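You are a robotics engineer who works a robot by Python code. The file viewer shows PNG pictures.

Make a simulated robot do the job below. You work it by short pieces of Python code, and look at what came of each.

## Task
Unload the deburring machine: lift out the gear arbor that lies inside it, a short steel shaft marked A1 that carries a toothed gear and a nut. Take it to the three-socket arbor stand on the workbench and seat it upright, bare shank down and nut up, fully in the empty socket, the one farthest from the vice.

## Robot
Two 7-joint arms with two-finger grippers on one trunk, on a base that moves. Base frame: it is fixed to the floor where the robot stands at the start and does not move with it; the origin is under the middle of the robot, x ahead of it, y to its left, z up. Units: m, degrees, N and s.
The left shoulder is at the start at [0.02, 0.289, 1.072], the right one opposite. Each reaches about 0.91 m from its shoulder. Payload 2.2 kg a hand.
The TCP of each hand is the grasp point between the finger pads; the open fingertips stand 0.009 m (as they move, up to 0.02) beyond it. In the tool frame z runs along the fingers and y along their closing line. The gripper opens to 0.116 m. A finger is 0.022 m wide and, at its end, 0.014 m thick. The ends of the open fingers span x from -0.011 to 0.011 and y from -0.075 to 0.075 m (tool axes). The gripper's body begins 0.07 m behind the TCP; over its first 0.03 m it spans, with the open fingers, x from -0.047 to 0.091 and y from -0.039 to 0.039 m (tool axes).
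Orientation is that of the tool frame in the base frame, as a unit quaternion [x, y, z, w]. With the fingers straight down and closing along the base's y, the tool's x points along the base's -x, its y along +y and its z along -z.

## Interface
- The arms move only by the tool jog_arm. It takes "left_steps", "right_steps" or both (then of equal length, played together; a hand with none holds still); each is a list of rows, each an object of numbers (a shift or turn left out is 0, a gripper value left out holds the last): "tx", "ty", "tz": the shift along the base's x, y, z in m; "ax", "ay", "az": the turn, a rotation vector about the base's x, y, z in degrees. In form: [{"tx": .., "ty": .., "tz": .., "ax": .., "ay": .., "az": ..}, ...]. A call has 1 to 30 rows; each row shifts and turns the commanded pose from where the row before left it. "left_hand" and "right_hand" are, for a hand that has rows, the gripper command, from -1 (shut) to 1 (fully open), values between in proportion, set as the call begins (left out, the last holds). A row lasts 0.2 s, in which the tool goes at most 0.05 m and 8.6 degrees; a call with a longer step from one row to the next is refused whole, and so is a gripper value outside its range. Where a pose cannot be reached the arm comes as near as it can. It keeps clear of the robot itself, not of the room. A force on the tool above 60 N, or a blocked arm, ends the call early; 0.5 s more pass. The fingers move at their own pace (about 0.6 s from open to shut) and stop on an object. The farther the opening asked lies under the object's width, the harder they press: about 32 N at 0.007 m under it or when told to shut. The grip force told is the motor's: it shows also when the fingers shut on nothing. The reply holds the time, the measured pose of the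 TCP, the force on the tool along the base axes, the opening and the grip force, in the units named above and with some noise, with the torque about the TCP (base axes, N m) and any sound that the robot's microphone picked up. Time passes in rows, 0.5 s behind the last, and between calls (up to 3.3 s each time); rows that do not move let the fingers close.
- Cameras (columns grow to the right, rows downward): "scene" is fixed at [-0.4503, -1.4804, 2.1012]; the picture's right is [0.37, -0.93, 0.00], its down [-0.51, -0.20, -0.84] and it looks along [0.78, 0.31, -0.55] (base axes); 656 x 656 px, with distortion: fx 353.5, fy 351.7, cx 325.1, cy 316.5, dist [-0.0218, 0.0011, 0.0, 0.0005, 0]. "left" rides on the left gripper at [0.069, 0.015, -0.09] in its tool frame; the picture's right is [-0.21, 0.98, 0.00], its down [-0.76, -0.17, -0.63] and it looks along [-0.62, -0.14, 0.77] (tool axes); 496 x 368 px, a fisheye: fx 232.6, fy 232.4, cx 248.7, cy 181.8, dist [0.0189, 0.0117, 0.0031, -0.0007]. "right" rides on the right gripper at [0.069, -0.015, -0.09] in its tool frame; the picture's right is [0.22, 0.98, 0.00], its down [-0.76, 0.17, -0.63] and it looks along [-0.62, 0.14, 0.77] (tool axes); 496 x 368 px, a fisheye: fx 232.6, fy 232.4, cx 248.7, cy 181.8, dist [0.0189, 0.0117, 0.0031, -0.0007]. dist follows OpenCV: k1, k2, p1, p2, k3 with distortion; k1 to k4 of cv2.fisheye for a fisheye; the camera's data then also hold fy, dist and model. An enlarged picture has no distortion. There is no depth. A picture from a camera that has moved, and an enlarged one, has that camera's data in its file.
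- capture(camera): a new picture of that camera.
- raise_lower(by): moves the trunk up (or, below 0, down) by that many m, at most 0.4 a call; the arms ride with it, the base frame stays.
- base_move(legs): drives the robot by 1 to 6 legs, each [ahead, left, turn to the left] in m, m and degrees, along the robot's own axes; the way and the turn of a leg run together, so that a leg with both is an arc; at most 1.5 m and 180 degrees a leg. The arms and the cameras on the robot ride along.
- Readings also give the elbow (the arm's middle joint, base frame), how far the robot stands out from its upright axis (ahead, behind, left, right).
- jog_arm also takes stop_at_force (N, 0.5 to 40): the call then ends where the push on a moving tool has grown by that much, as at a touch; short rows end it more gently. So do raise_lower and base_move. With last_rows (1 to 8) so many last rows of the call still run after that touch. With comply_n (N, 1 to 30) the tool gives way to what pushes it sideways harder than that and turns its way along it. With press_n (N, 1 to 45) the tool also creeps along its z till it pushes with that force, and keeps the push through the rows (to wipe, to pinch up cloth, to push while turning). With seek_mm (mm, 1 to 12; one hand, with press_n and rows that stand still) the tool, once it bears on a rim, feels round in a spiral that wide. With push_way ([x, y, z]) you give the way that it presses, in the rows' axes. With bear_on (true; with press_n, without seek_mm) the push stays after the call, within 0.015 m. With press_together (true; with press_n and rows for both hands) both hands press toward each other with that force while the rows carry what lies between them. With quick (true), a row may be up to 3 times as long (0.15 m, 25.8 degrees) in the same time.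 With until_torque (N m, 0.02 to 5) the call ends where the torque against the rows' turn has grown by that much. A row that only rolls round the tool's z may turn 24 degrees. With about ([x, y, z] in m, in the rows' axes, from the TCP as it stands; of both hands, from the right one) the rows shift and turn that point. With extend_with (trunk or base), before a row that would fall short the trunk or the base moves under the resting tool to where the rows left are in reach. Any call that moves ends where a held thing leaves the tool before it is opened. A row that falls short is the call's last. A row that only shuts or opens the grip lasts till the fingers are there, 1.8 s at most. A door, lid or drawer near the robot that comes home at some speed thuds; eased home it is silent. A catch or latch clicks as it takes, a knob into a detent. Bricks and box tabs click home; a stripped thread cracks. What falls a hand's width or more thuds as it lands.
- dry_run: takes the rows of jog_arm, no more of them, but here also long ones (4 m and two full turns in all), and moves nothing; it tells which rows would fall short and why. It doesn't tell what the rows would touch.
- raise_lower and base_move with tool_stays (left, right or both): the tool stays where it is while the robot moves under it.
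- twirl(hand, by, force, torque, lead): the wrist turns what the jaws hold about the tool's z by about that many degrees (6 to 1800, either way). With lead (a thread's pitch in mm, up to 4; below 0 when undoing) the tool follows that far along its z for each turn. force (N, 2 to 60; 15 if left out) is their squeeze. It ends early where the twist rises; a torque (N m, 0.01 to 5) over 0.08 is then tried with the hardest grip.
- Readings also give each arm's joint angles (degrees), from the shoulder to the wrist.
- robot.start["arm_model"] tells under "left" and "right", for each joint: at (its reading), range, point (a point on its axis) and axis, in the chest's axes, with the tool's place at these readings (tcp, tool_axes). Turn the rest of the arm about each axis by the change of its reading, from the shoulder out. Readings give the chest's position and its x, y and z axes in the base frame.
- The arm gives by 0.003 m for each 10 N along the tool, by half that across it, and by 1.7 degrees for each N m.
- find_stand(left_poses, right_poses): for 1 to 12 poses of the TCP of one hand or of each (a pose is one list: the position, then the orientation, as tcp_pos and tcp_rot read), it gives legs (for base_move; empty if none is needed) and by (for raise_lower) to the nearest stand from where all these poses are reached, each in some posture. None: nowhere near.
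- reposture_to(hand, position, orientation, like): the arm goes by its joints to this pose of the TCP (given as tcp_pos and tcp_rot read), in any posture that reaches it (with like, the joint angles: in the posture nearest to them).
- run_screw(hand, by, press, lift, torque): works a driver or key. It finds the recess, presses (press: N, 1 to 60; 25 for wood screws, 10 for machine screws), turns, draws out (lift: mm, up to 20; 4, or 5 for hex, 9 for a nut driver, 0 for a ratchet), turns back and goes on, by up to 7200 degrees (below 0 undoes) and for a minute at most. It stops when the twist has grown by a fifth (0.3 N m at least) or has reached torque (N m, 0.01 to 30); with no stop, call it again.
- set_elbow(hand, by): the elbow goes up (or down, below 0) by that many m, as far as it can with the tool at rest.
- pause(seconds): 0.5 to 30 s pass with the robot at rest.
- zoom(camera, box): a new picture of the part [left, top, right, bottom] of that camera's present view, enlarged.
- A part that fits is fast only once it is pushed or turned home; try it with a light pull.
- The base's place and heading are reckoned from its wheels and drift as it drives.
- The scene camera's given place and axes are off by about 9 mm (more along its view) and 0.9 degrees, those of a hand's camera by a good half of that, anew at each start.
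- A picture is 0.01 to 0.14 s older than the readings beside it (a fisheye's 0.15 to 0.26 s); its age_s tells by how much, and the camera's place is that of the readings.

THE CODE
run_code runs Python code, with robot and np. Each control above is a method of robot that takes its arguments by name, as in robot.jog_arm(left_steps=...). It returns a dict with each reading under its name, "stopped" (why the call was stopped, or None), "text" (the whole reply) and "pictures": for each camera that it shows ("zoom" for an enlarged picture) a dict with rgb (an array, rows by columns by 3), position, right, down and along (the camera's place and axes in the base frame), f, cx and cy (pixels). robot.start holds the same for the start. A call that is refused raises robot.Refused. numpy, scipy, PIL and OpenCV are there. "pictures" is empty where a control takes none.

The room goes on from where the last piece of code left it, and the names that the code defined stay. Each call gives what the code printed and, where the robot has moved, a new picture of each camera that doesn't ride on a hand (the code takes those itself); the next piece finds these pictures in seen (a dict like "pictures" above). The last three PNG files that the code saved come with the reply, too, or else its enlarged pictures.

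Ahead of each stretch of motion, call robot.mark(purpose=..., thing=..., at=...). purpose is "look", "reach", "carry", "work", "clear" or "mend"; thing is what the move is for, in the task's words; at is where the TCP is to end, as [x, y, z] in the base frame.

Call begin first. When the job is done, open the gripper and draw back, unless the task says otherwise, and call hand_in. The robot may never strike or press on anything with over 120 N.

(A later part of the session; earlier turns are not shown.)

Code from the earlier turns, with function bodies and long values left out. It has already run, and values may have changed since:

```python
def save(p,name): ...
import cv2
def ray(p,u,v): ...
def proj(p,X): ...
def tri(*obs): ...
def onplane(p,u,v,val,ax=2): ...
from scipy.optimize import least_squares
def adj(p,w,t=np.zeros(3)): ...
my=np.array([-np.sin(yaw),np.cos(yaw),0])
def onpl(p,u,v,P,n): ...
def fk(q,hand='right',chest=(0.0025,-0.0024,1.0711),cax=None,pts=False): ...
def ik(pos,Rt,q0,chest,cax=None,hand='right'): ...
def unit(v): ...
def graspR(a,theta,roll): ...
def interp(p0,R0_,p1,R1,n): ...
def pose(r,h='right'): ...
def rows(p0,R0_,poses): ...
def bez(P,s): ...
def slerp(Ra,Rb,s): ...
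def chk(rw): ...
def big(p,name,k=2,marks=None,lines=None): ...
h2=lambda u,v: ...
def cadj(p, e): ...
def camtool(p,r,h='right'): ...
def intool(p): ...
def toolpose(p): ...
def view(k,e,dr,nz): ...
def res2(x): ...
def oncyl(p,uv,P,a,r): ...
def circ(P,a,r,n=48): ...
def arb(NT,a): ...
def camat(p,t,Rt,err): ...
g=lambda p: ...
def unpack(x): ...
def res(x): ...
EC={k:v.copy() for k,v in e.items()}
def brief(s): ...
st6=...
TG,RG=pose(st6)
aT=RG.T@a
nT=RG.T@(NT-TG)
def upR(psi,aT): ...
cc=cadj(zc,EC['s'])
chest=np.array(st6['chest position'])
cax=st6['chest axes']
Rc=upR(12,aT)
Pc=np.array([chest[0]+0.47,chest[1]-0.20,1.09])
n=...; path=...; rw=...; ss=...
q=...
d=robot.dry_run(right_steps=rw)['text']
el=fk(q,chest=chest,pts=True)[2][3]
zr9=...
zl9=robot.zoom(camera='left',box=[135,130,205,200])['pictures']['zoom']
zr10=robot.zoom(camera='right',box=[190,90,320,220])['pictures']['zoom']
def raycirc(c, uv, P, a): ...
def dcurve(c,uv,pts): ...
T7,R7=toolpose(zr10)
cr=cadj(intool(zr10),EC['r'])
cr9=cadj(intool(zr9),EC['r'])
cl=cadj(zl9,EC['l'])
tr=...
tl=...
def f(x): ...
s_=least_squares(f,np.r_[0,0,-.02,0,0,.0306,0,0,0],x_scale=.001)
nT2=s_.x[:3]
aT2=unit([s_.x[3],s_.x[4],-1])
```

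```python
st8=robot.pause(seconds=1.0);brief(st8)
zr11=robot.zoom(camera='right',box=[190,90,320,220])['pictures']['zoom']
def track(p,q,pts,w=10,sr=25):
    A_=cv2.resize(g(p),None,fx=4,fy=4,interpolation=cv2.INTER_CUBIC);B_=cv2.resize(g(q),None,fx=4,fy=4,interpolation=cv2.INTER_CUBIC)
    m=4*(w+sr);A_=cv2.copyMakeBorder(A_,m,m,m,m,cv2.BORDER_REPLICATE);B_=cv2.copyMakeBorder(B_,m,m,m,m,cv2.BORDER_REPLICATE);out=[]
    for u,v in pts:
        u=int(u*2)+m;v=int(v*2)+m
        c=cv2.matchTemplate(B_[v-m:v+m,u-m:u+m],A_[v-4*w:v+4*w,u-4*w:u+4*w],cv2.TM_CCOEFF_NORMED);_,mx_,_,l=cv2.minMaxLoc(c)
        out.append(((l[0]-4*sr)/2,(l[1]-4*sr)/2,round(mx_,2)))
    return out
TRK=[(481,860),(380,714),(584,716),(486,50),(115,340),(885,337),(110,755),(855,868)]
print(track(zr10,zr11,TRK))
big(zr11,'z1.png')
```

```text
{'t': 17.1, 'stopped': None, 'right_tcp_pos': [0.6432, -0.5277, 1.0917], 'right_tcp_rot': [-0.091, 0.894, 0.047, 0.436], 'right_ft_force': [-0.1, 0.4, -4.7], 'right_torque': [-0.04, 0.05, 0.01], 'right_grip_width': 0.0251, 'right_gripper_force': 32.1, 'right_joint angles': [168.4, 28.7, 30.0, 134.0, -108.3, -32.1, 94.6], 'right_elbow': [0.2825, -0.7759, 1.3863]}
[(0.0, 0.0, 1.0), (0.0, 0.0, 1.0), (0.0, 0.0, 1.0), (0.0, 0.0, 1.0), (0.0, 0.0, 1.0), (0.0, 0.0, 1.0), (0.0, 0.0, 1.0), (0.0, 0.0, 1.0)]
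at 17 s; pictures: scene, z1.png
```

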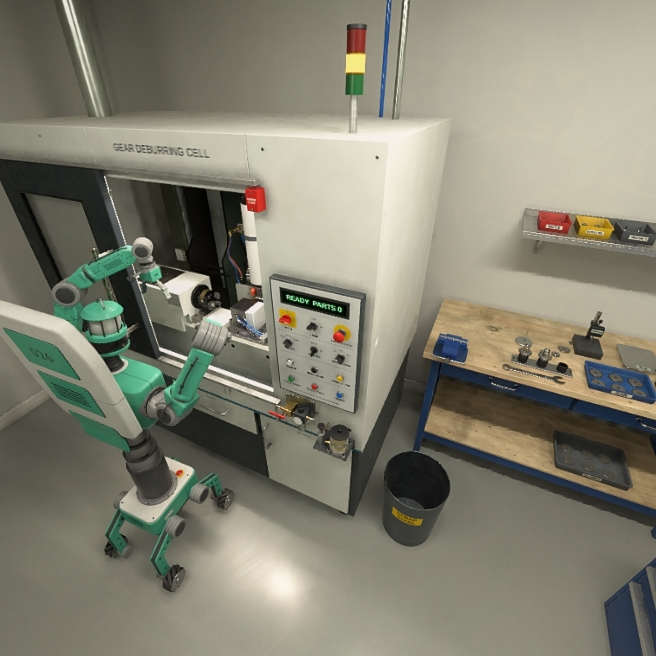

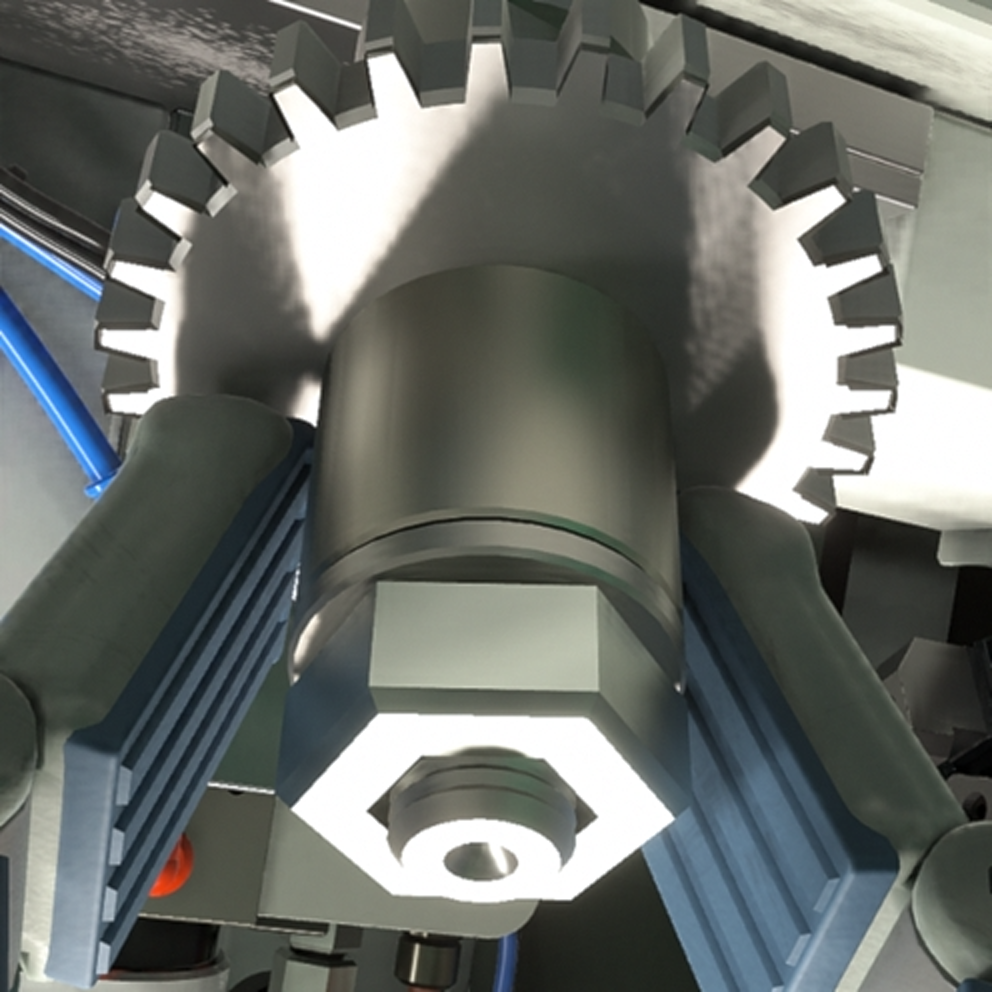

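```python
Rc2=upR(10,aT2);Pc2=np.array([chest[0]+0.40,chest[1]-0.24,1.10])
path=interp(Pc,Rc,Pc2,Rc2,7);rw=rows(Pc,Rc,path);print(chk(rw))
q=np.array(st8['right_joint angles'])
for p,Rm in path:q,e_=ik(p,Rm,q,chest,cax)
print(q.round(0),e_,fk(q,chest=chest,pts=True)[2][3]-[chest[0],chest[1],0])
for tgt in ((0.66,-0.08,0.93),(0.62,-0.10,0.93)):
    q2=q.copy()
    for p,Rm in interp(Pc2,Rc2,np.array([chest[0]+tgt[0],chest[1]+tgt[1],tgt[2]]),Rc2,6):q2,e_=ik(p,Rm,q2,chest,cax)
    print(tgt,q2.round(0),e_)
d=robot.dry_run(right_steps=rw)['text'];print(d)
if d.startswith('every row'):
    robot.mark(purpose='carry',thing='gear arbor A1',at=[float(x) for x in Pc2])
    st9=robot.jog_arm(right_steps=rw);brief(st9);print(st9['stands out'],st9['robot x, y, heading'])
    zr12=robot.zoom(camera='right',box=[190,90,320,220])['pictures']['zoom'];print(track(zr10,zr12,TRK))
    save(robot.capture(camera='right')['pictures']['right'],'r.png');save(robot.capture(camera='left')['pictures']['left'],'l.png')
```

```text
(np.float64(0.01160576914948), np.float64(5.405403149634361))
[164.  38.  41. 120. -50. -66.  43.] 0.0016952788122433903 [ 0.1208 -0.4929  1.3551]
(0.66, -0.08, 0.93) [118.   3.  45.  64. -51. -58.  33.] 0.005544971435928064
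(0.62, -0.1, 0.93) [124.   8.  43.  78. -54. -53.  39.] 0.0031506984262823774
every row is in reach
{'t': 19.0, 'stopped': None, 'right_tcp_pos': [0.5719, -0.5677, 1.1019], 'right_tcp_rot': [-0.094, 0.988, 0.011, 0.124], 'right_ft_force': [-0.3, -0.1, -5.3], 'right_torque': [0.03, -0.05, -0.01], 'right_grip_width': 0.0251, 'right_gripper_force': 31.5, 'right_joint angles': [156.0, 43.5, 52.7, 119.9, -56.4, -74.2, 49.4], 'right_elbow': [0.3198, -0.8497, 1.3216]}
[0.431, 0.308, 0.35, 0.604] [0.1714, -0.3292, 0.1]
[(-25.0, 11.5, 0.8), (-21.5, 29.5, 0.86), (-12.0, -17.5, 0.87), (-48.5, 49.5, 0.79), (2.0, 0.0, 0.89), (0.5, 2.0, 0.96), (-38.5, -50.0, 0.72), (50.0, -50.0, 0.82)]
at 19 s; pictures: scene, r.png, l.png
```

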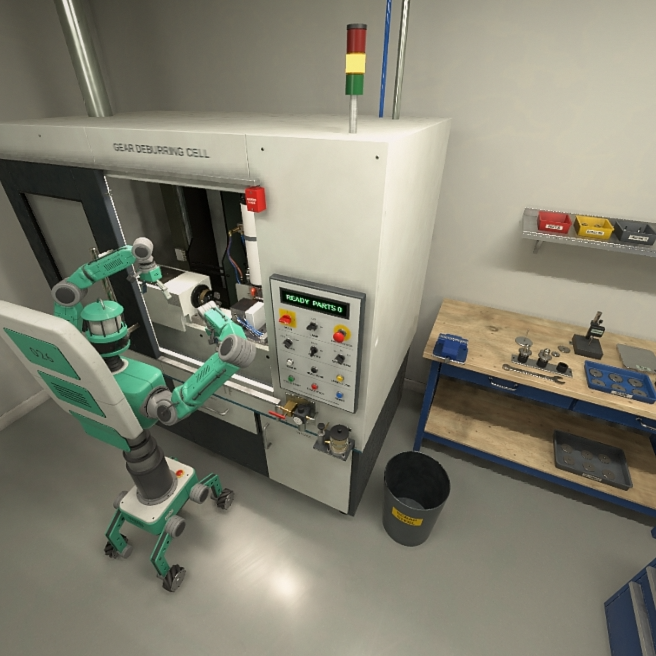

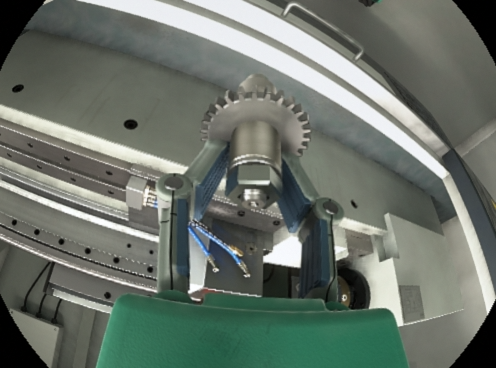

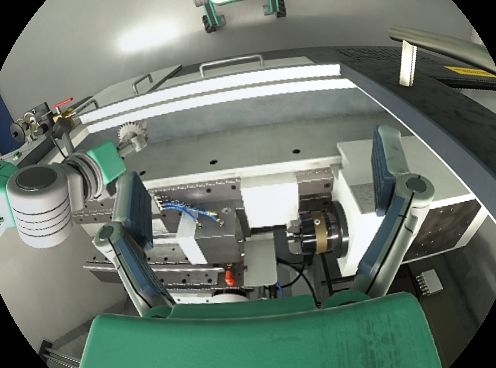

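```python
big(zr12,'z1.png')
def legs_from(p0,wps):
    out=[];x,y,h=p0;tr=[]
    for X_,Y_,H_ in wps:
        th=np.radians(H_-h);c,s=np.cos(np.radians(h)),np.sin(np.radians(h));Rb=np.array([[c,-s],[s,c]])
        Vm=lambda t:np.eye(2) if abs(t)<1e-6 else np.array([[np.sin(t),-(1-np.cos(t))],[1-np.cos(t),np.sin(t)]])/t
        v=np.linalg.solve(Vm(th),Rb.T@[X_-x,Y_-y]);out.append([float(v[0]),float(v[1]),float(H_-h)])
        for k in np.linspace(0,1,12):tr.append((*(np.array([x,y])+Rb@Vm(th*k)@v*k),h+(H_-h)*k))
        x,y,h=X_,Y_,H_
    return out,np.array(tr)
parts=dict(arbor=((.40,-.24),.045),lhand=((.33,0),.08),relb=((.15,-.52),.085),wFL=((.22,.2),.07),wFR=((.22,-.2),.07),wBR=((-.22,-.2),.07),wBL=((-.22,.2),.07),back=((-.2,0),.2))
obst=dict(handle=((.47,-.06),.02,['lhand']),panelL=((.45,-.9),.02,['arbor','lhand','relb']),panelM=((.43,-1.05),.02,['arbor','lhand','relb']),panelR=((.42,-1.2),.02,['arbor','lhand','relb']),oiler=((.40,-1.19),.04,['arbor','wFL']),bin=((.68,-1.54),.17,['wFL','wBL']))
def clear(tr):
    W={k:np.array([[x+np.cos(np.radians(h))*p[0]-np.sin(np.radians(h))*p[1],y+np.sin(np.radians(h))*p[0]+np.cos(np.radians(h))*p[1]] for x,y,h in tr]) for k,(p,r_) in parts.items()}
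    for o,(c,r_,ks) in obst.items():print(o,{k:round(float(np.min(np.linalg.norm(W[k]-c,axis=1))-r_-parts[k][1]),2) for k in ks})
    print('min x',min(W[k][:,0].min()-parts[k][1] for k in W),'min y',{k:round(W[k][:,1].min()-parts[k][1],2) for k in ('relb','wFR','arbor')})
lg,tr_=legs_from(st9['robot x, y, heading'],[(-0.10,-0.45,-5),(-0.13,-1.45,-20)]);print(lg);clear(tr_)
```

```text
[[-0.2660758431988743, -0.13233494226344072, -5.1], [0.1876862669548946, -0.9856014542036154, -15.0]]
handle {'lhand': 0.17}
panelL {'arbor': 0.11, 'lhand': 0.11, 'relb': 0.03}
panelM {'arbor': 0.09, 'lhand': 0.09, 'relb': 0.12}
panelR {'arbor': 0.1, 'lhand': 0.09, 'relb': 0.25}
oiler {'arbor': 0.06, 'wFL': 0.13}
bin {'wFL': 0.33, 'wBL': 0.77}
min x -0.5179385241571817 min y {'relb': np.float64(-2.07), 'wFR': np.float64(-1.78), 'arbor': np.float64(-1.86)}
at 19 s; pictures: z1.png
```

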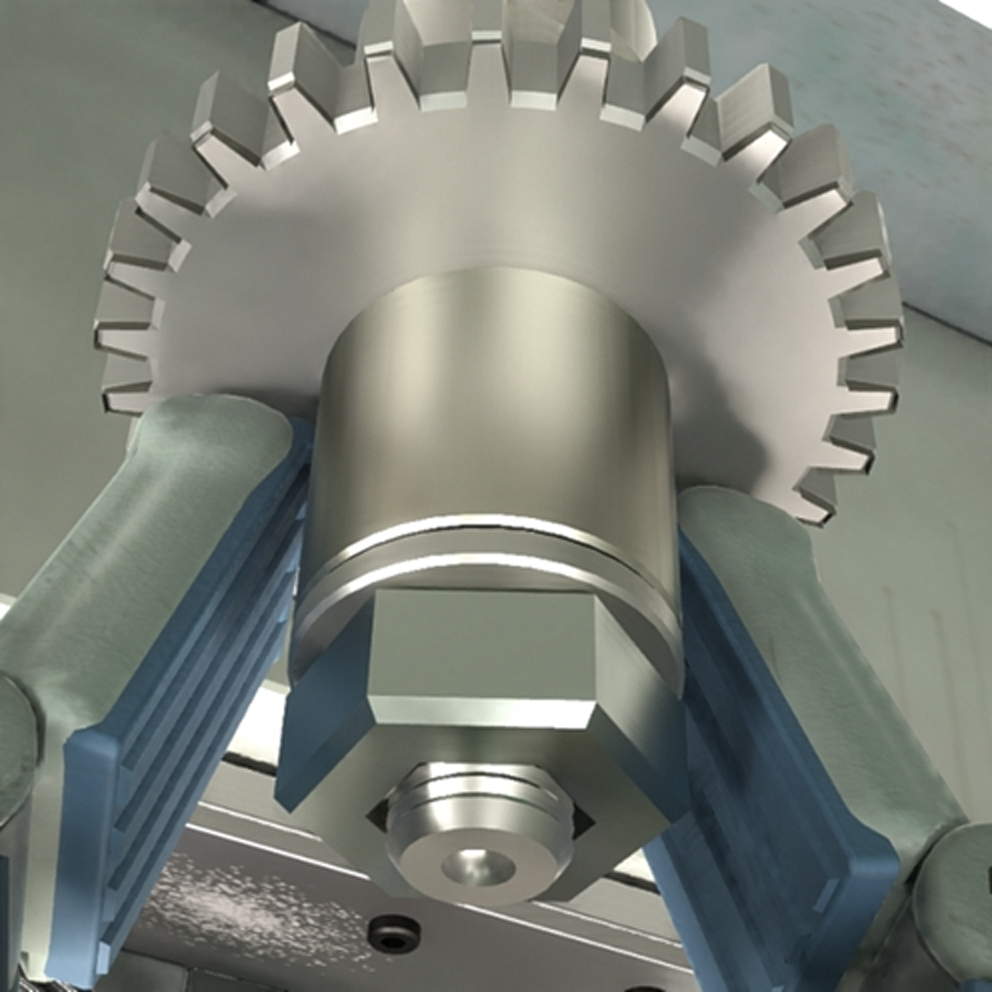

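```python
lg,tr_=legs_from(st9['robot x, y, heading'],[(-0.12,-0.44,-14),(-0.14,-1.50,-18)]);print(lg);clear(tr_)
robot.mark(purpose='carry',thing='gear arbor A1',at=[1.28,-2.13,0.94])
st10=robot.base_move(legs=lg);print(st10['text'])
R4=robot.capture(camera='right')['pictures']['right'];L4=robot.capture(camera='left')['pictures']['left'];big(R4,'r.png');big(L4,'l.png')
```

```text
[[-0.27654899015700807, -0.14561332851520228, -14.1], [0.27300580141820235, -1.0246582179623578, -4.0]]
handle {'lhand': 0.17}
panelL {'arbor': 0.15, 'lhand': 0.15, 'relb': 0.03}
panelM {'arbor': 0.16, 'lhand': 0.14, 'relb': 0.12}
panelR {'arbor': 0.16, 'lhand': 0.13, 'relb': 0.26}
oiler {'arbor': 0.11, 'wFL': 0.15}
bin {'wFL': 0.33, 'wBL': 0.77}
min x -0.5302113032590308 min y {'relb': np.float64(-2.13), 'wFR': np.float64(-1.83), 'arbor': np.float64(-1.9)}
t: 61.5
left_tcp_pos: [0.1721, -1.6076, 1.3502]
left_tcp_rot: [0.157, 0.988, 0.001, 0.0]
left_ft_force: [0.0, -0.3, 0.5]
left_torque: [0.01, -0.02, -0.01]
left_grip_width: 0.1144
left_gripper_force: 0.0
left_joint angles: [165.6, -4.5, 54.6, 57.9, -9.8, -109.8, 50.9]
left_elbow: [0.0527, -1.3179, 1.4175]
right_tcp_pos: [0.1695, -1.8575, 1.1002]
right_tcp_rot: [0.064, 0.99, -0.009, 0.124]
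right_ft_force: [-0.9, -0.1, -5.0]
right_torque: [0.0, -0.02, 0.0]
right_grip_width: 0.0251
right_gripper_force: 31.9
right_joint angles: [155.9, 43.5, 52.6, 119.9, -56.5, -74.1, 49.4]
right_elbow: [-0.1586, -2.0438, 1.3208]
trunk travel left (down, up): [-0.216, 0.274]
robot x, y, heading: [-0.1428, -1.5015, -18.0]
stands out: [0.432, 0.31, 0.35, 0.605]
chest position: [-0.1374, -1.5058, 1.0712]
chest axes: [[0.9507, -0.31, -0.0032], [0.3101, 0.9507, 0.0028], [0.0021, -0.0036, 1.0]]
at 62 s; pictures: scene, r.png, l.png
```

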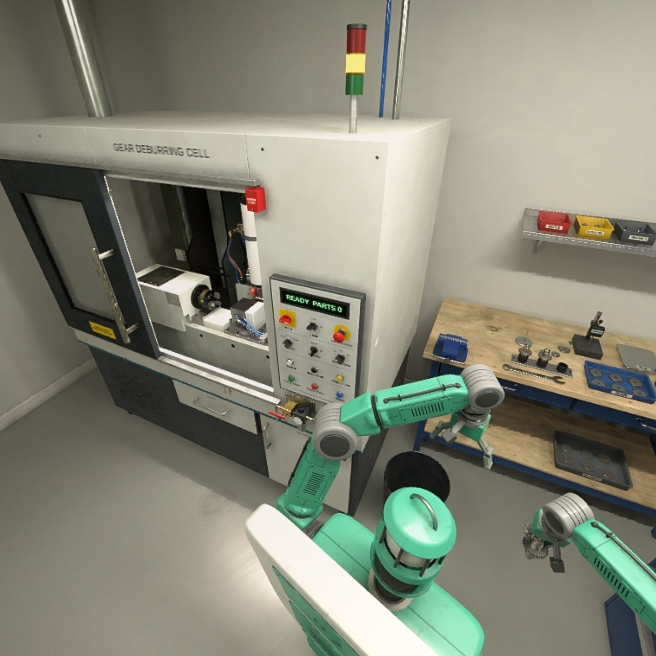

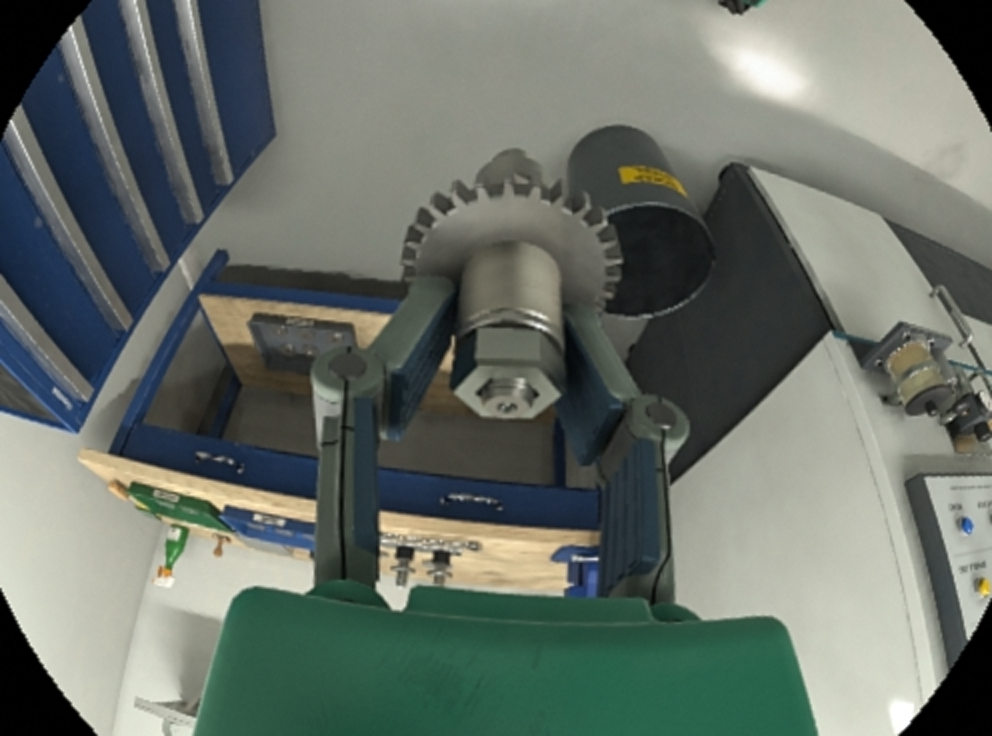

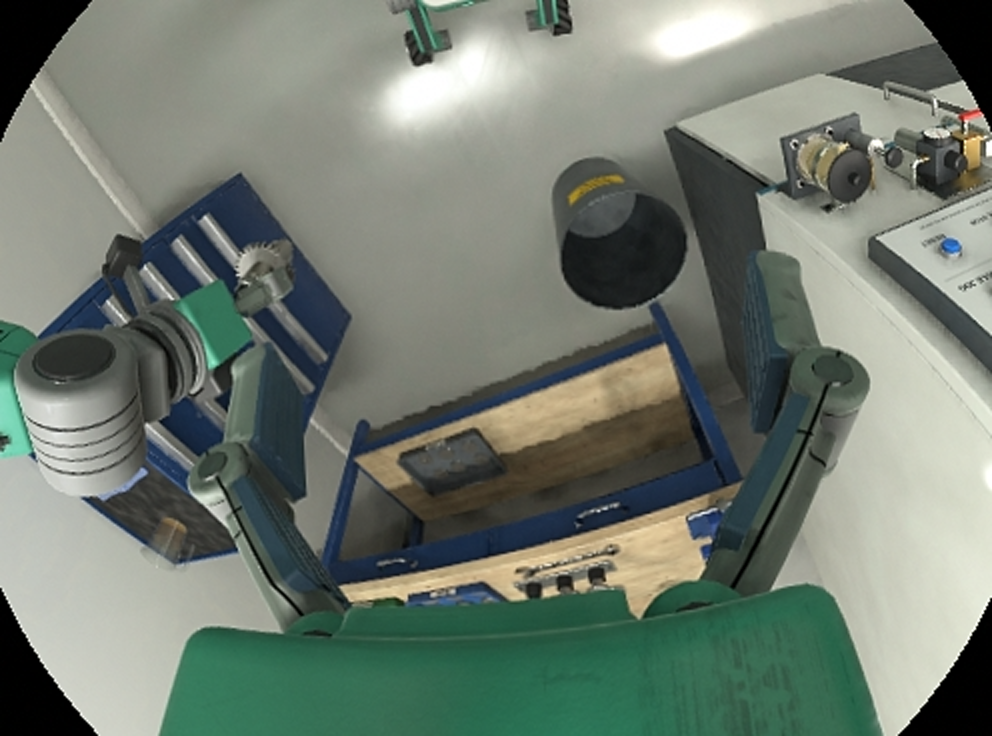

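```python
cR=cadj(R4,EC['r']);cL=cadj(L4,EC['l'])
cb=tri((cR,*h2(276,135)),(cL,*h2(352,318)),(cc,404,404));print('cab bottom',cb,onplane(cR,*h2(276,135),0),onplane(cL,*h2(352,318),0),onplane(cL,*h2(241,173),0))
ct=onpl(cR,*h2(78,432),cb[0],my);print('cab top',ct)
print('glass',onplane(cL,*h2(172,528),ct[2]),'cab back',onplane(cL,*h2(185,565),ct[2]))
print('bin rim',[onplane(cL,*h2(u,v),.42)[:2] for u,v in ((560,255),(686,245),(620,308),(622,192))])
zl10=robot.zoom(camera='left',box=[245,250,325,330])['pictures']['zoom'];save(zl10,'z1.png')
zl11=robot.zoom(camera='left',box=[35,215,135,315])['pictures']['zoom'];save(zl11,'z2.png')
zs10=robot.zoom(camera='scene',box=[508,330,578,400])['pictures']['zoom'];big(zs10,'z3.png',k=1.5)
```

```text
cab bottom (array([ 0.6484, -2.5386, -0.0276]), [0.009633425211613384, 0.005181869728540502, 0.012320290849918331]) [ 0.6452 -2.5223  0.    ] [ 0.6412 -2.5261  0.    ] [-0.0345 -2.4861  0.    ]
cab top [ 0.6576 -2.5393  0.9588]
glass [ 0.4886 -2.76    0.9588] cab back [ 0.6363 -2.9574  0.9588]
bin rim [array([ 0.6085, -1.6893]), array([ 0.7345, -1.3944]), array([ 0.8248, -1.6174]), array([ 0.5325, -1.4892])]
at 62 s; pictures: z1.png, z2.png, z3.png
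```

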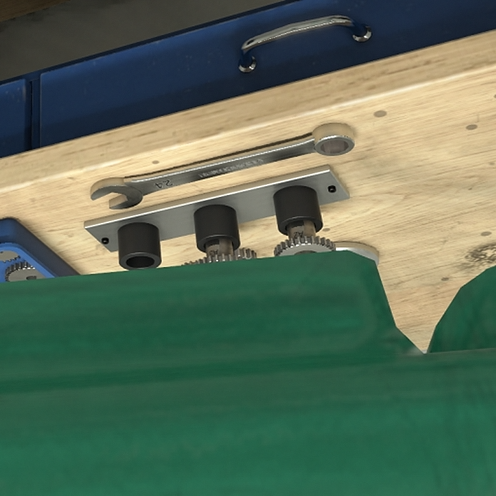

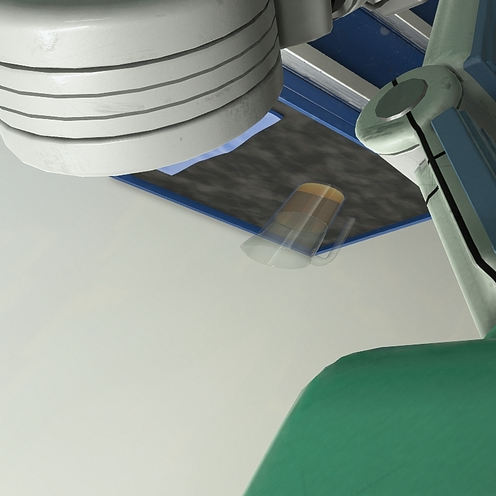

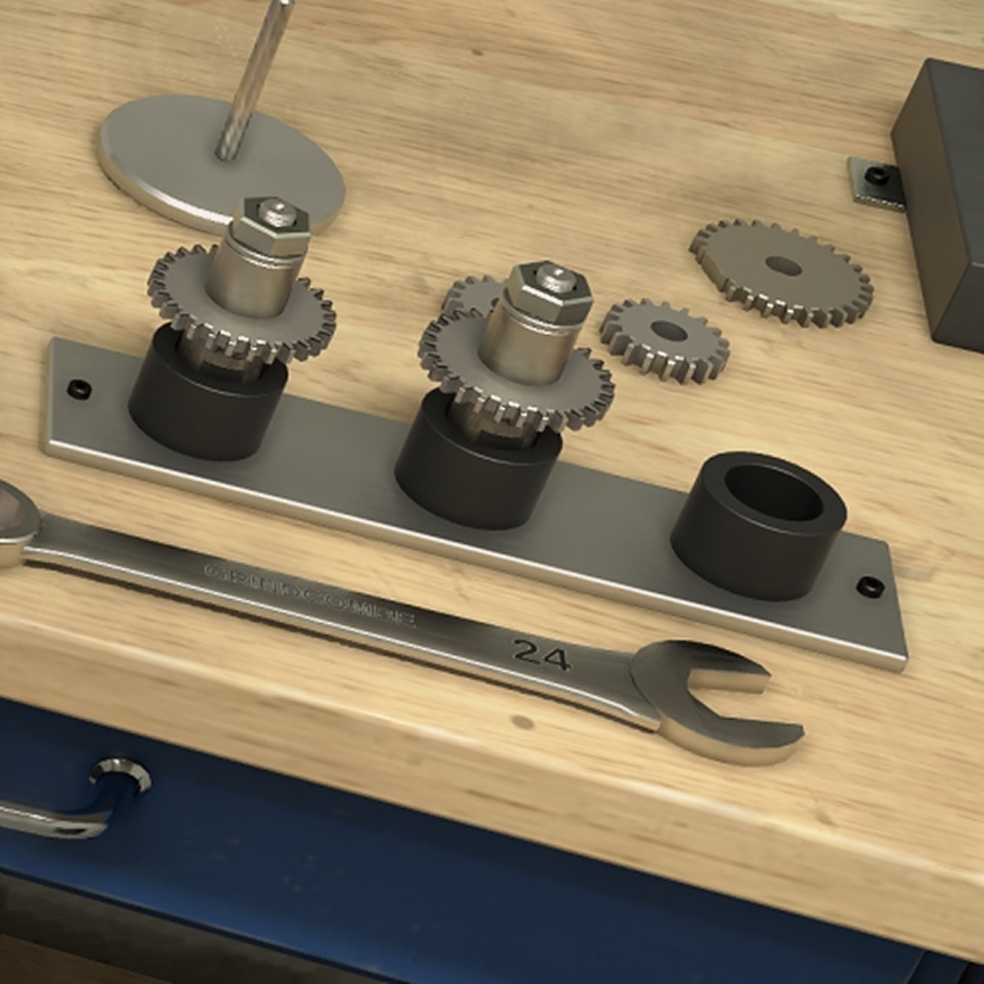

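```python
h15=lambda u,v:((u+.5)/1.5-.5,(v+.5)/1.5-.5)
cs10=cadj(zs10,EC['s']);cl10=cadj(zl10,EC['l'])
print('socket',tri((cs10,*h15(774,492)),(cl10,140,261)),tri((cs10,*h15(871,585)),(cl10,105,241)))
lg,tr_=legs_from(st10['robot x, y, heading'],[(0.08,-2.05,-4),(0.62,-2.095,0)]);print(lg);clear(tr_)
robot.mark(purpose='carry',thing='gear arbor A1',at=[1.28,-2.13,0.94])
st11=robot.base_move(legs=lg);print(st11['text'])
R5=robot.capture(camera='right')['pictures']['right'];L5=robot.capture(camera='left')['pictures']['left'];big(R5,'r.png');big(L5,'l.png')
```

```text
socket (array([ 1.2042, -2.1029,  0.9399]), [0.002128672453363736, 0.0021286724533639344]) (array([ 1.2004, -2.1421,  0.9119]), [0.0024311176771358452, 0.0024311176771346517])
[[0.32417111216111777, -0.4971460980601208, 14.0], [0.5413514539664603, -0.026132165548434123, 4.0]]
handle {'lhand': 1.47}
panelL {'arbor': 0.93, 'lhand': 0.66, 'relb': 1.19}
panelM {'arbor': 0.78, 'lhand': 0.51, 'relb': 1.05}
panelR {'arbor': 0.64, 'lhand': 0.37, 'relb': 0.92}
oiler {'arbor': 0.62, 'wFL': 0.22}
bin {'wFL': 0.11, 'wBL': 0.21}
min x -0.5330113032590307 min y {'relb': np.float64(-2.7), 'wFR': np.float64(-2.37), 'arbor': np.float64(-2.38)}
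t: 96.3
left_tcp_pos: [0.9528, -2.0949, 1.3501]
left_tcp_rot: [-0.006, 1.0, 0.001, -0.002]
left_ft_force: [0.6, -0.5, 0.1]
left_torque: [0.03, 0.02, 0.01]
left_grip_width: 0.1144
left_gripper_force: 0.1
left_joint angles: [165.6, -4.5, 54.6, 57.9, -9.8, -109.8, 50.9]
left_elbow: [0.7464, -1.8642, 1.4194]
right_tcp_pos: [1.032, -2.3332, 1.1012]
right_tcp_rot: [-0.099, 0.987, 0.011, 0.123]
right_ft_force: [1.0, -0.1, -6.0]
right_torque: [0.01, -0.03, 0.01]
right_grip_width: 0.0251
right_gripper_force: 31.8
right_joint angles: [155.9, 43.5, 52.6, 119.9, -56.5, -74.1, 49.4]
right_elbow: [0.7831, -2.6159, 1.323]
trunk travel left (down, up): [-0.216, 0.274]
robot x, y, heading: [0.6227, -2.0969, 0.8]
stands out: [0.433, 0.299, 0.35, 0.604]
chest position: [0.6276, -2.0989, 1.071]
chest axes: [[0.9999, 0.0132, -0.0037], [-0.0132, 0.9999, 0.0025], [0.0038, -0.0024, 1.0]]
at 96 s; pictures: scene, r.png, l.png
```

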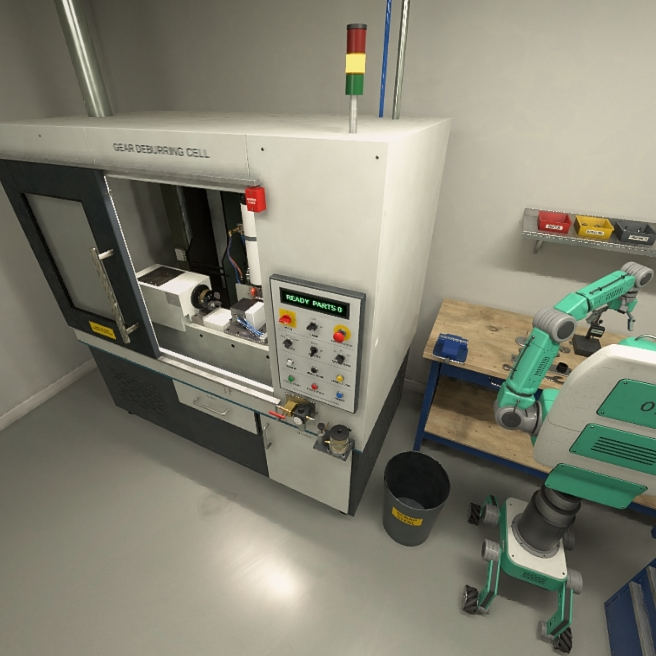

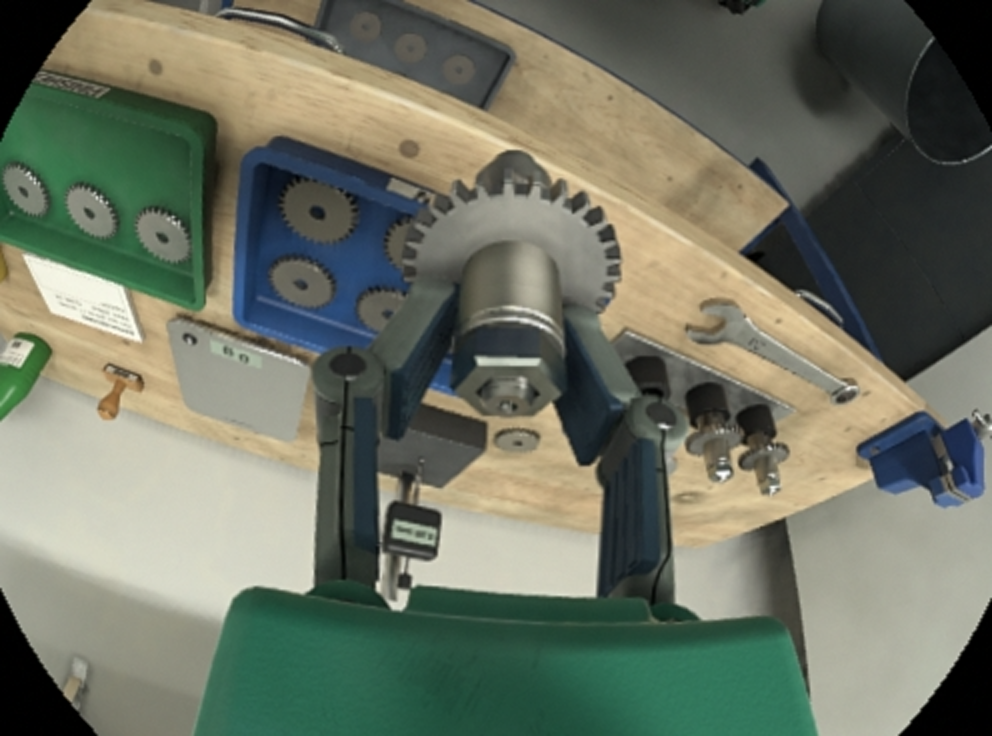

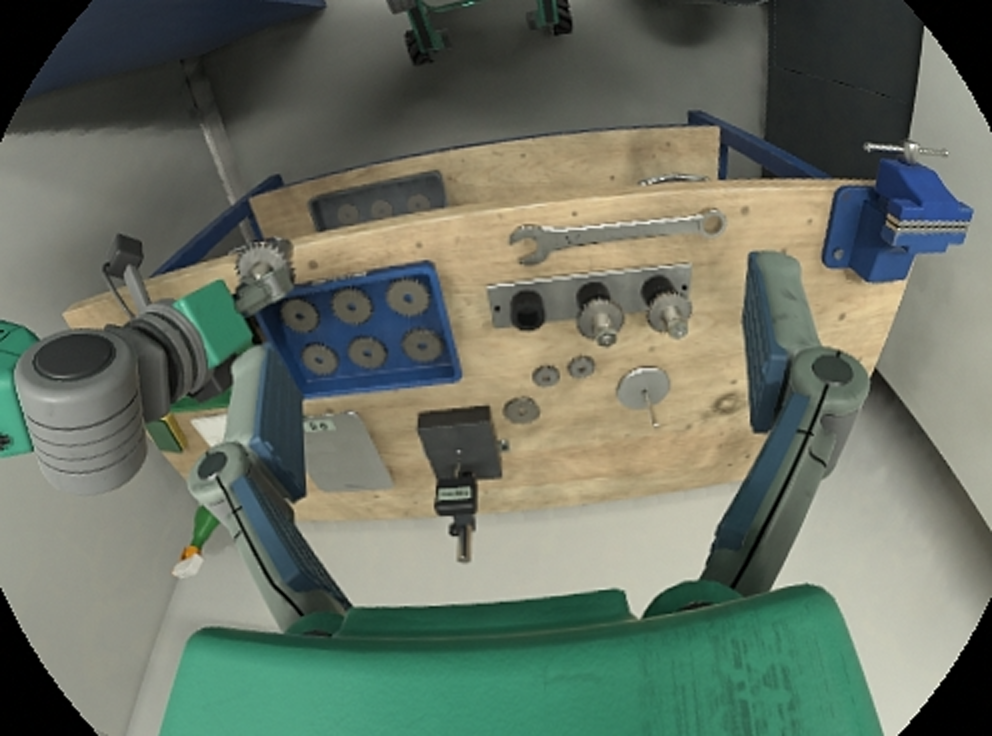

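```python
st12=robot.pause(seconds=0.5);brief(st12);print(st12['robot x, y, heading'])
zl12=robot.zoom(camera='left',box=[238,95,358,215])['pictures']['zoom'];big(zl12,'z1.png')
zr13=robot.zoom(camera='right',box=[300,140,410,250])['pictures']['zoom'];big(zr13,'z2.png')
zl13=robot.zoom(camera='left',box=[240,115,320,195])['pictures']['zoom']
def bright(p,gm=0.55):
    q=dict(p);q['rgb']=(255*(np.asarray(p['rgb'])/255.)**gm).astype(np.uint8);return q
big(bright(zl13),'z3.png')
zr14=robot.zoom(camera='right',box=[180,65,330,215])['pictures']['zoom']
zl14=robot.zoom(camera='left',box=[100,100,165,165])['pictures']['zoom']
```

```text
{'t': 96.8, 'stopped': None, 'right_tcp_pos': [1.0309, -2.3341, 1.1022], 'right_tcp_rot': [-0.099, 0.987, 0.01, 0.123], 'right_ft_force': [-0.1, 0.1, -5.8], 'right_torque': [0.0, -0.04, 0.0], 'right_grip_width': 0.0251, 'right_gripper_force': 31.6, 'right_joint angles': [155.9, 43.5, 52.6, 119.9, -56.5, -74.1, 49.4], 'right_elbow': [0.7831, -2.6159, 1.323]}
[0.6226, -2.097, 0.8]
at 97 s; pictures: scene, z1.png, z2.png, z3.png
```

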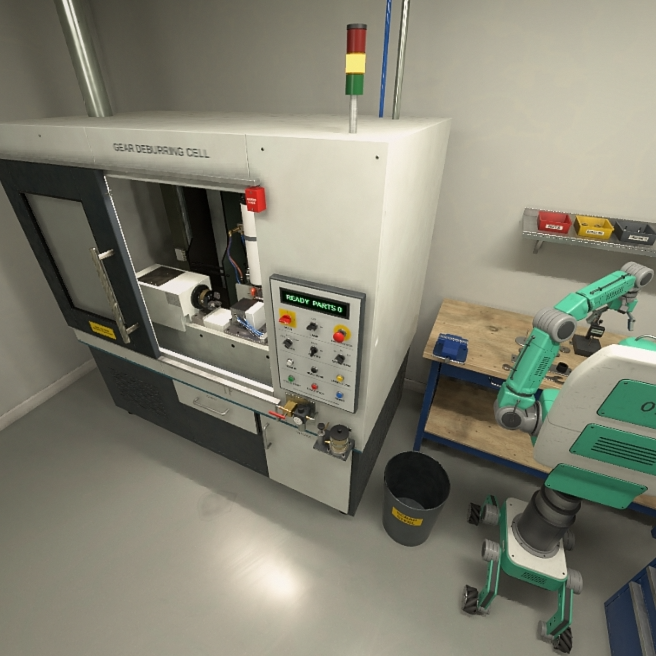

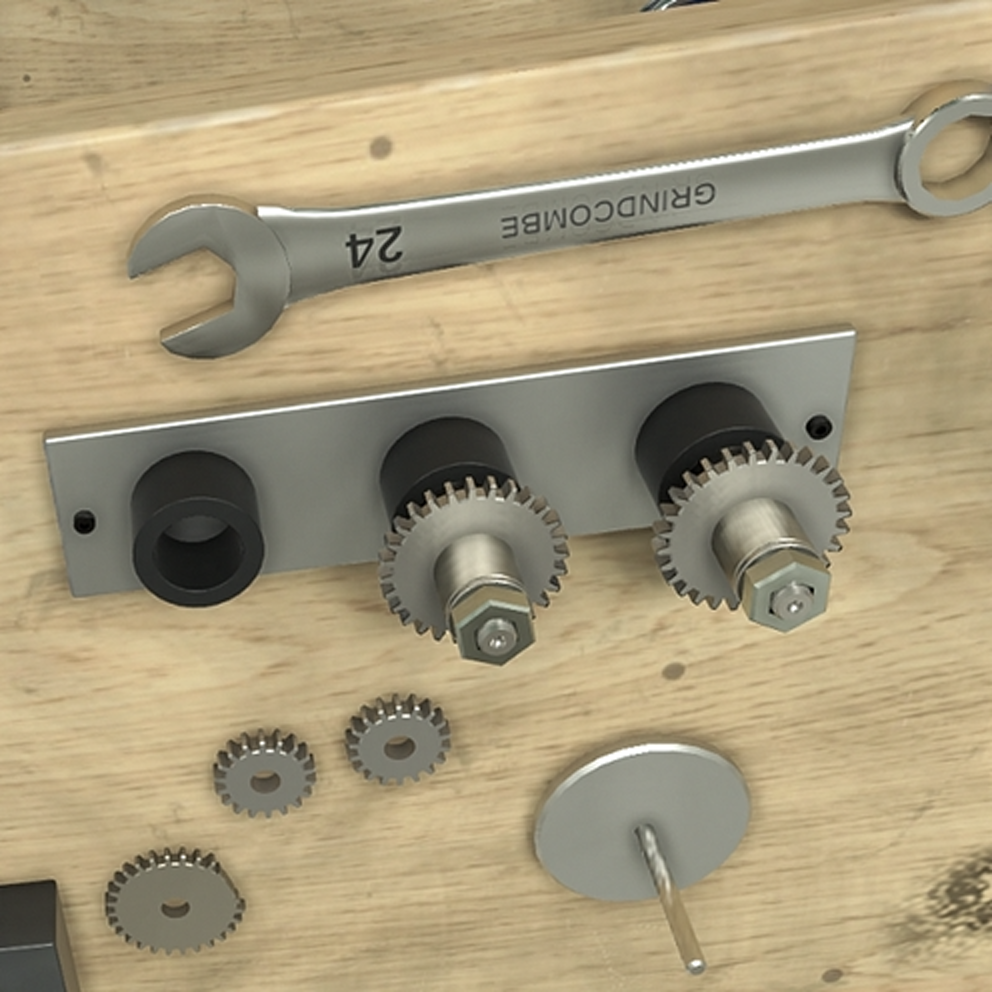

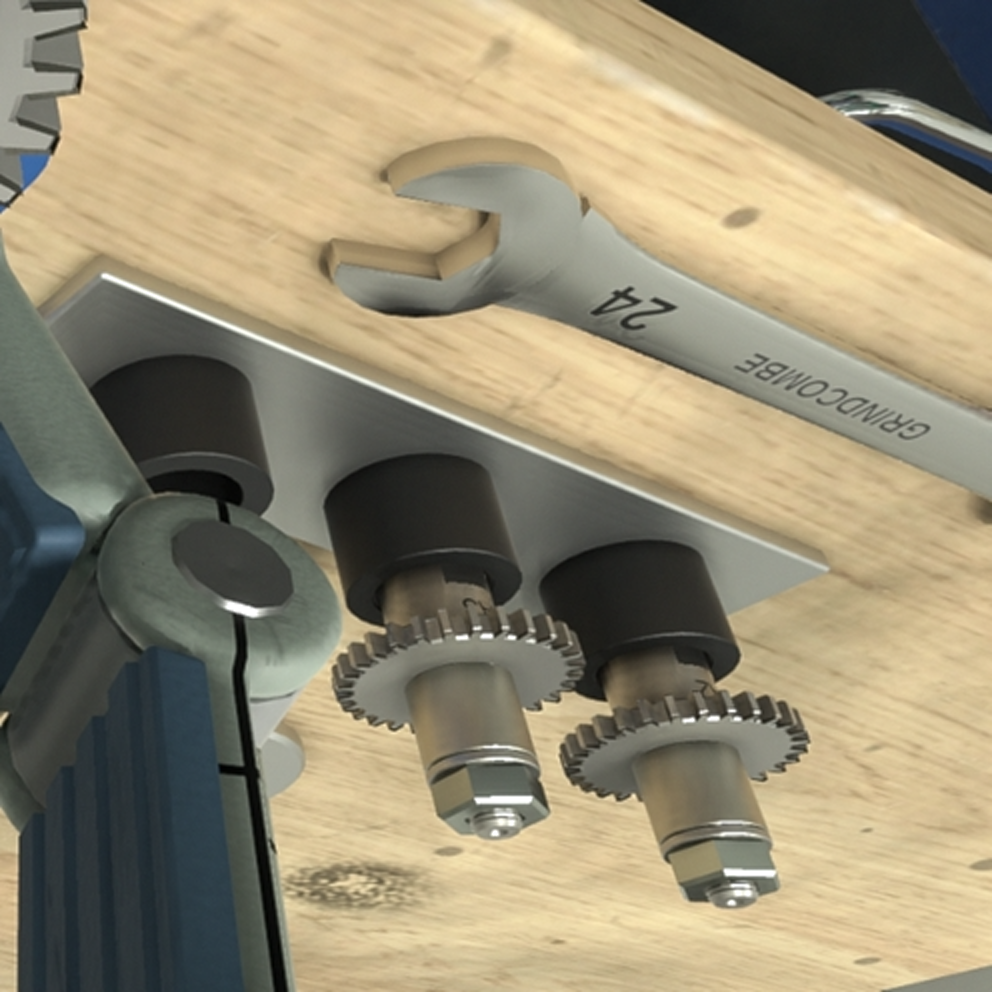

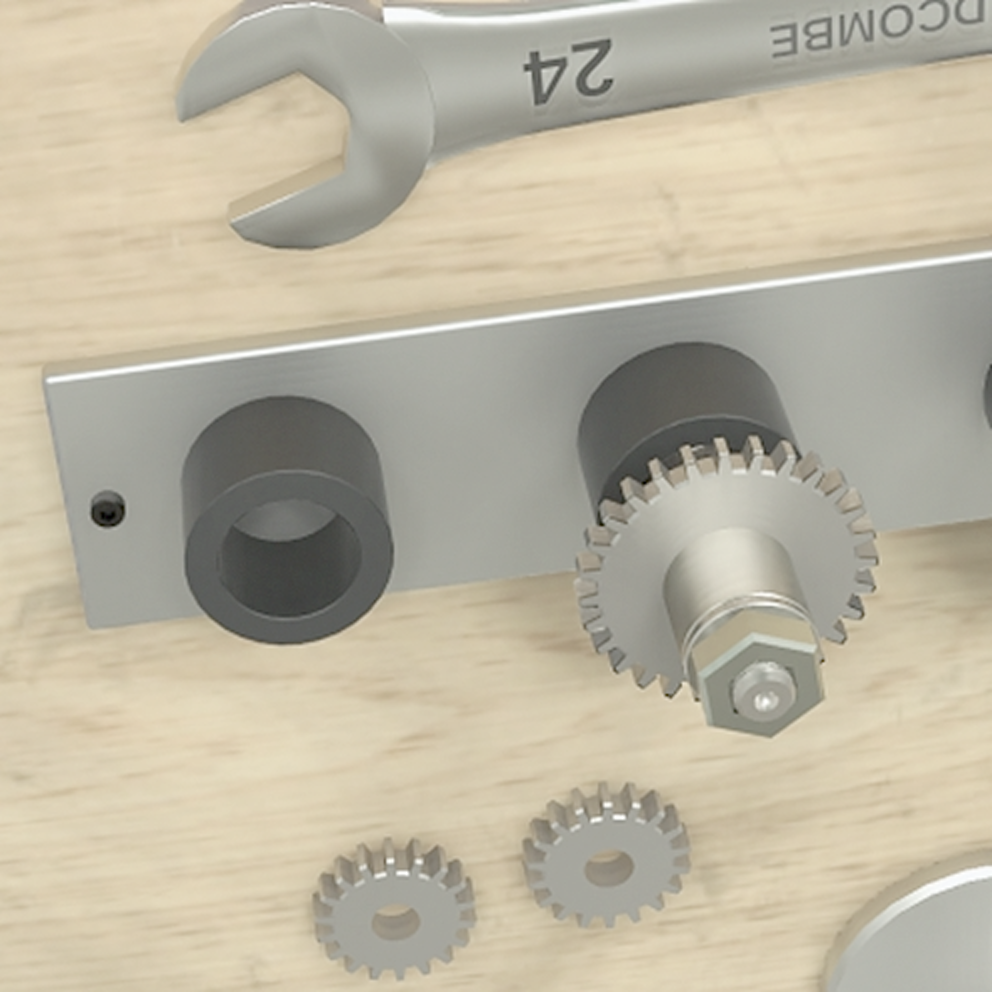

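```python
cl12=cadj(zl12,EC['l']);cr13=cadj(zr13,EC['r']);cl13=cadj(zl13,EC['l'])
BP=dict(A=((48,442),(103,276)),B=((856,334),(829,568)),knot=((380,147),(741,217)),n2=((497,640),(499,828)),n1=((794,606),(735,899)),wt=((132,279),(396,195)),wc=((232,311),(441,280)))
BX={}
for k,(l,r_) in BP.items():
    BX[k],e_=tri((cl12,*h2(*l)),(cr13,*h2(*r_)));print(k,BX[k],e_[0])
zp=BX['A'][2]
def fitcirc(c,pts,z):
    P=np.array([onplane(c,*h2(*uv),z)[:2] for uv in pts]);s=least_squares(lambda x:np.linalg.norm(P-x[:2],axis=1)-x[2],np.r_[P.mean(0),.02],x_scale=.001,gtol=1e-15);return s.x,s.fun
outer=[(185,562),(393,548),(283,472),(296,644),(215,500),(362,495),(220,622),(368,612)]
inner=[(218,565),(362,552),(286,499),(293,617),(233,524),(338,514)]
base=[(183,482),(278,396),(212,421),(350,417),(382,470)]
print('base',fitcirc(cl13,base,zp))
for h in (.026,.028,.030,.032):print(h,fitcirc(cl13,outer,zp+h)[0],fitcirc(cl13,inner,zp+h)[0])
big(zr14,'z1.png');big(zl14,'z2.png')
```

```text
A [ 1.1815 -2.1558  0.9059] 0.0007524205433001068
B [ 1.1959 -1.8788  0.906 ] 0.0006756305478244853
knot [ 1.1024 -2.0301  0.8993] 0.0010634078926640756
n2 [ 1.2219 -2.0198  1.0079] 0.0008637361680814534
n1 [ 1.2272 -1.9296  1.0081] 0.0009388233236583645
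wt [ 1.1263 -2.1153  0.908 ] 0.0007767037254068814
wc [ 1.1439 -2.0847  0.9086] 0.000768467915631876
base (array([ 1.2169, -2.1093,  0.0227]), array([-0.0002, -0.0001,  0.0003, -0.0002,  0.0001]))
0.026 [ 1.2207 -2.1095  0.0228] [ 1.2206 -2.1095  0.0158]
0.028 [ 1.2194 -2.1094  0.0228] [ 1.2192 -2.1094  0.0157]
0.03 [ 1.2181 -2.1093  0.0227] [ 1.2179 -2.1093  0.0156]
0.032 [ 1.2167 -2.1092  0.0226] [ 1.2166 -2.1092  0.0156]
at 97 s; pictures: z1.png, z2.png
```

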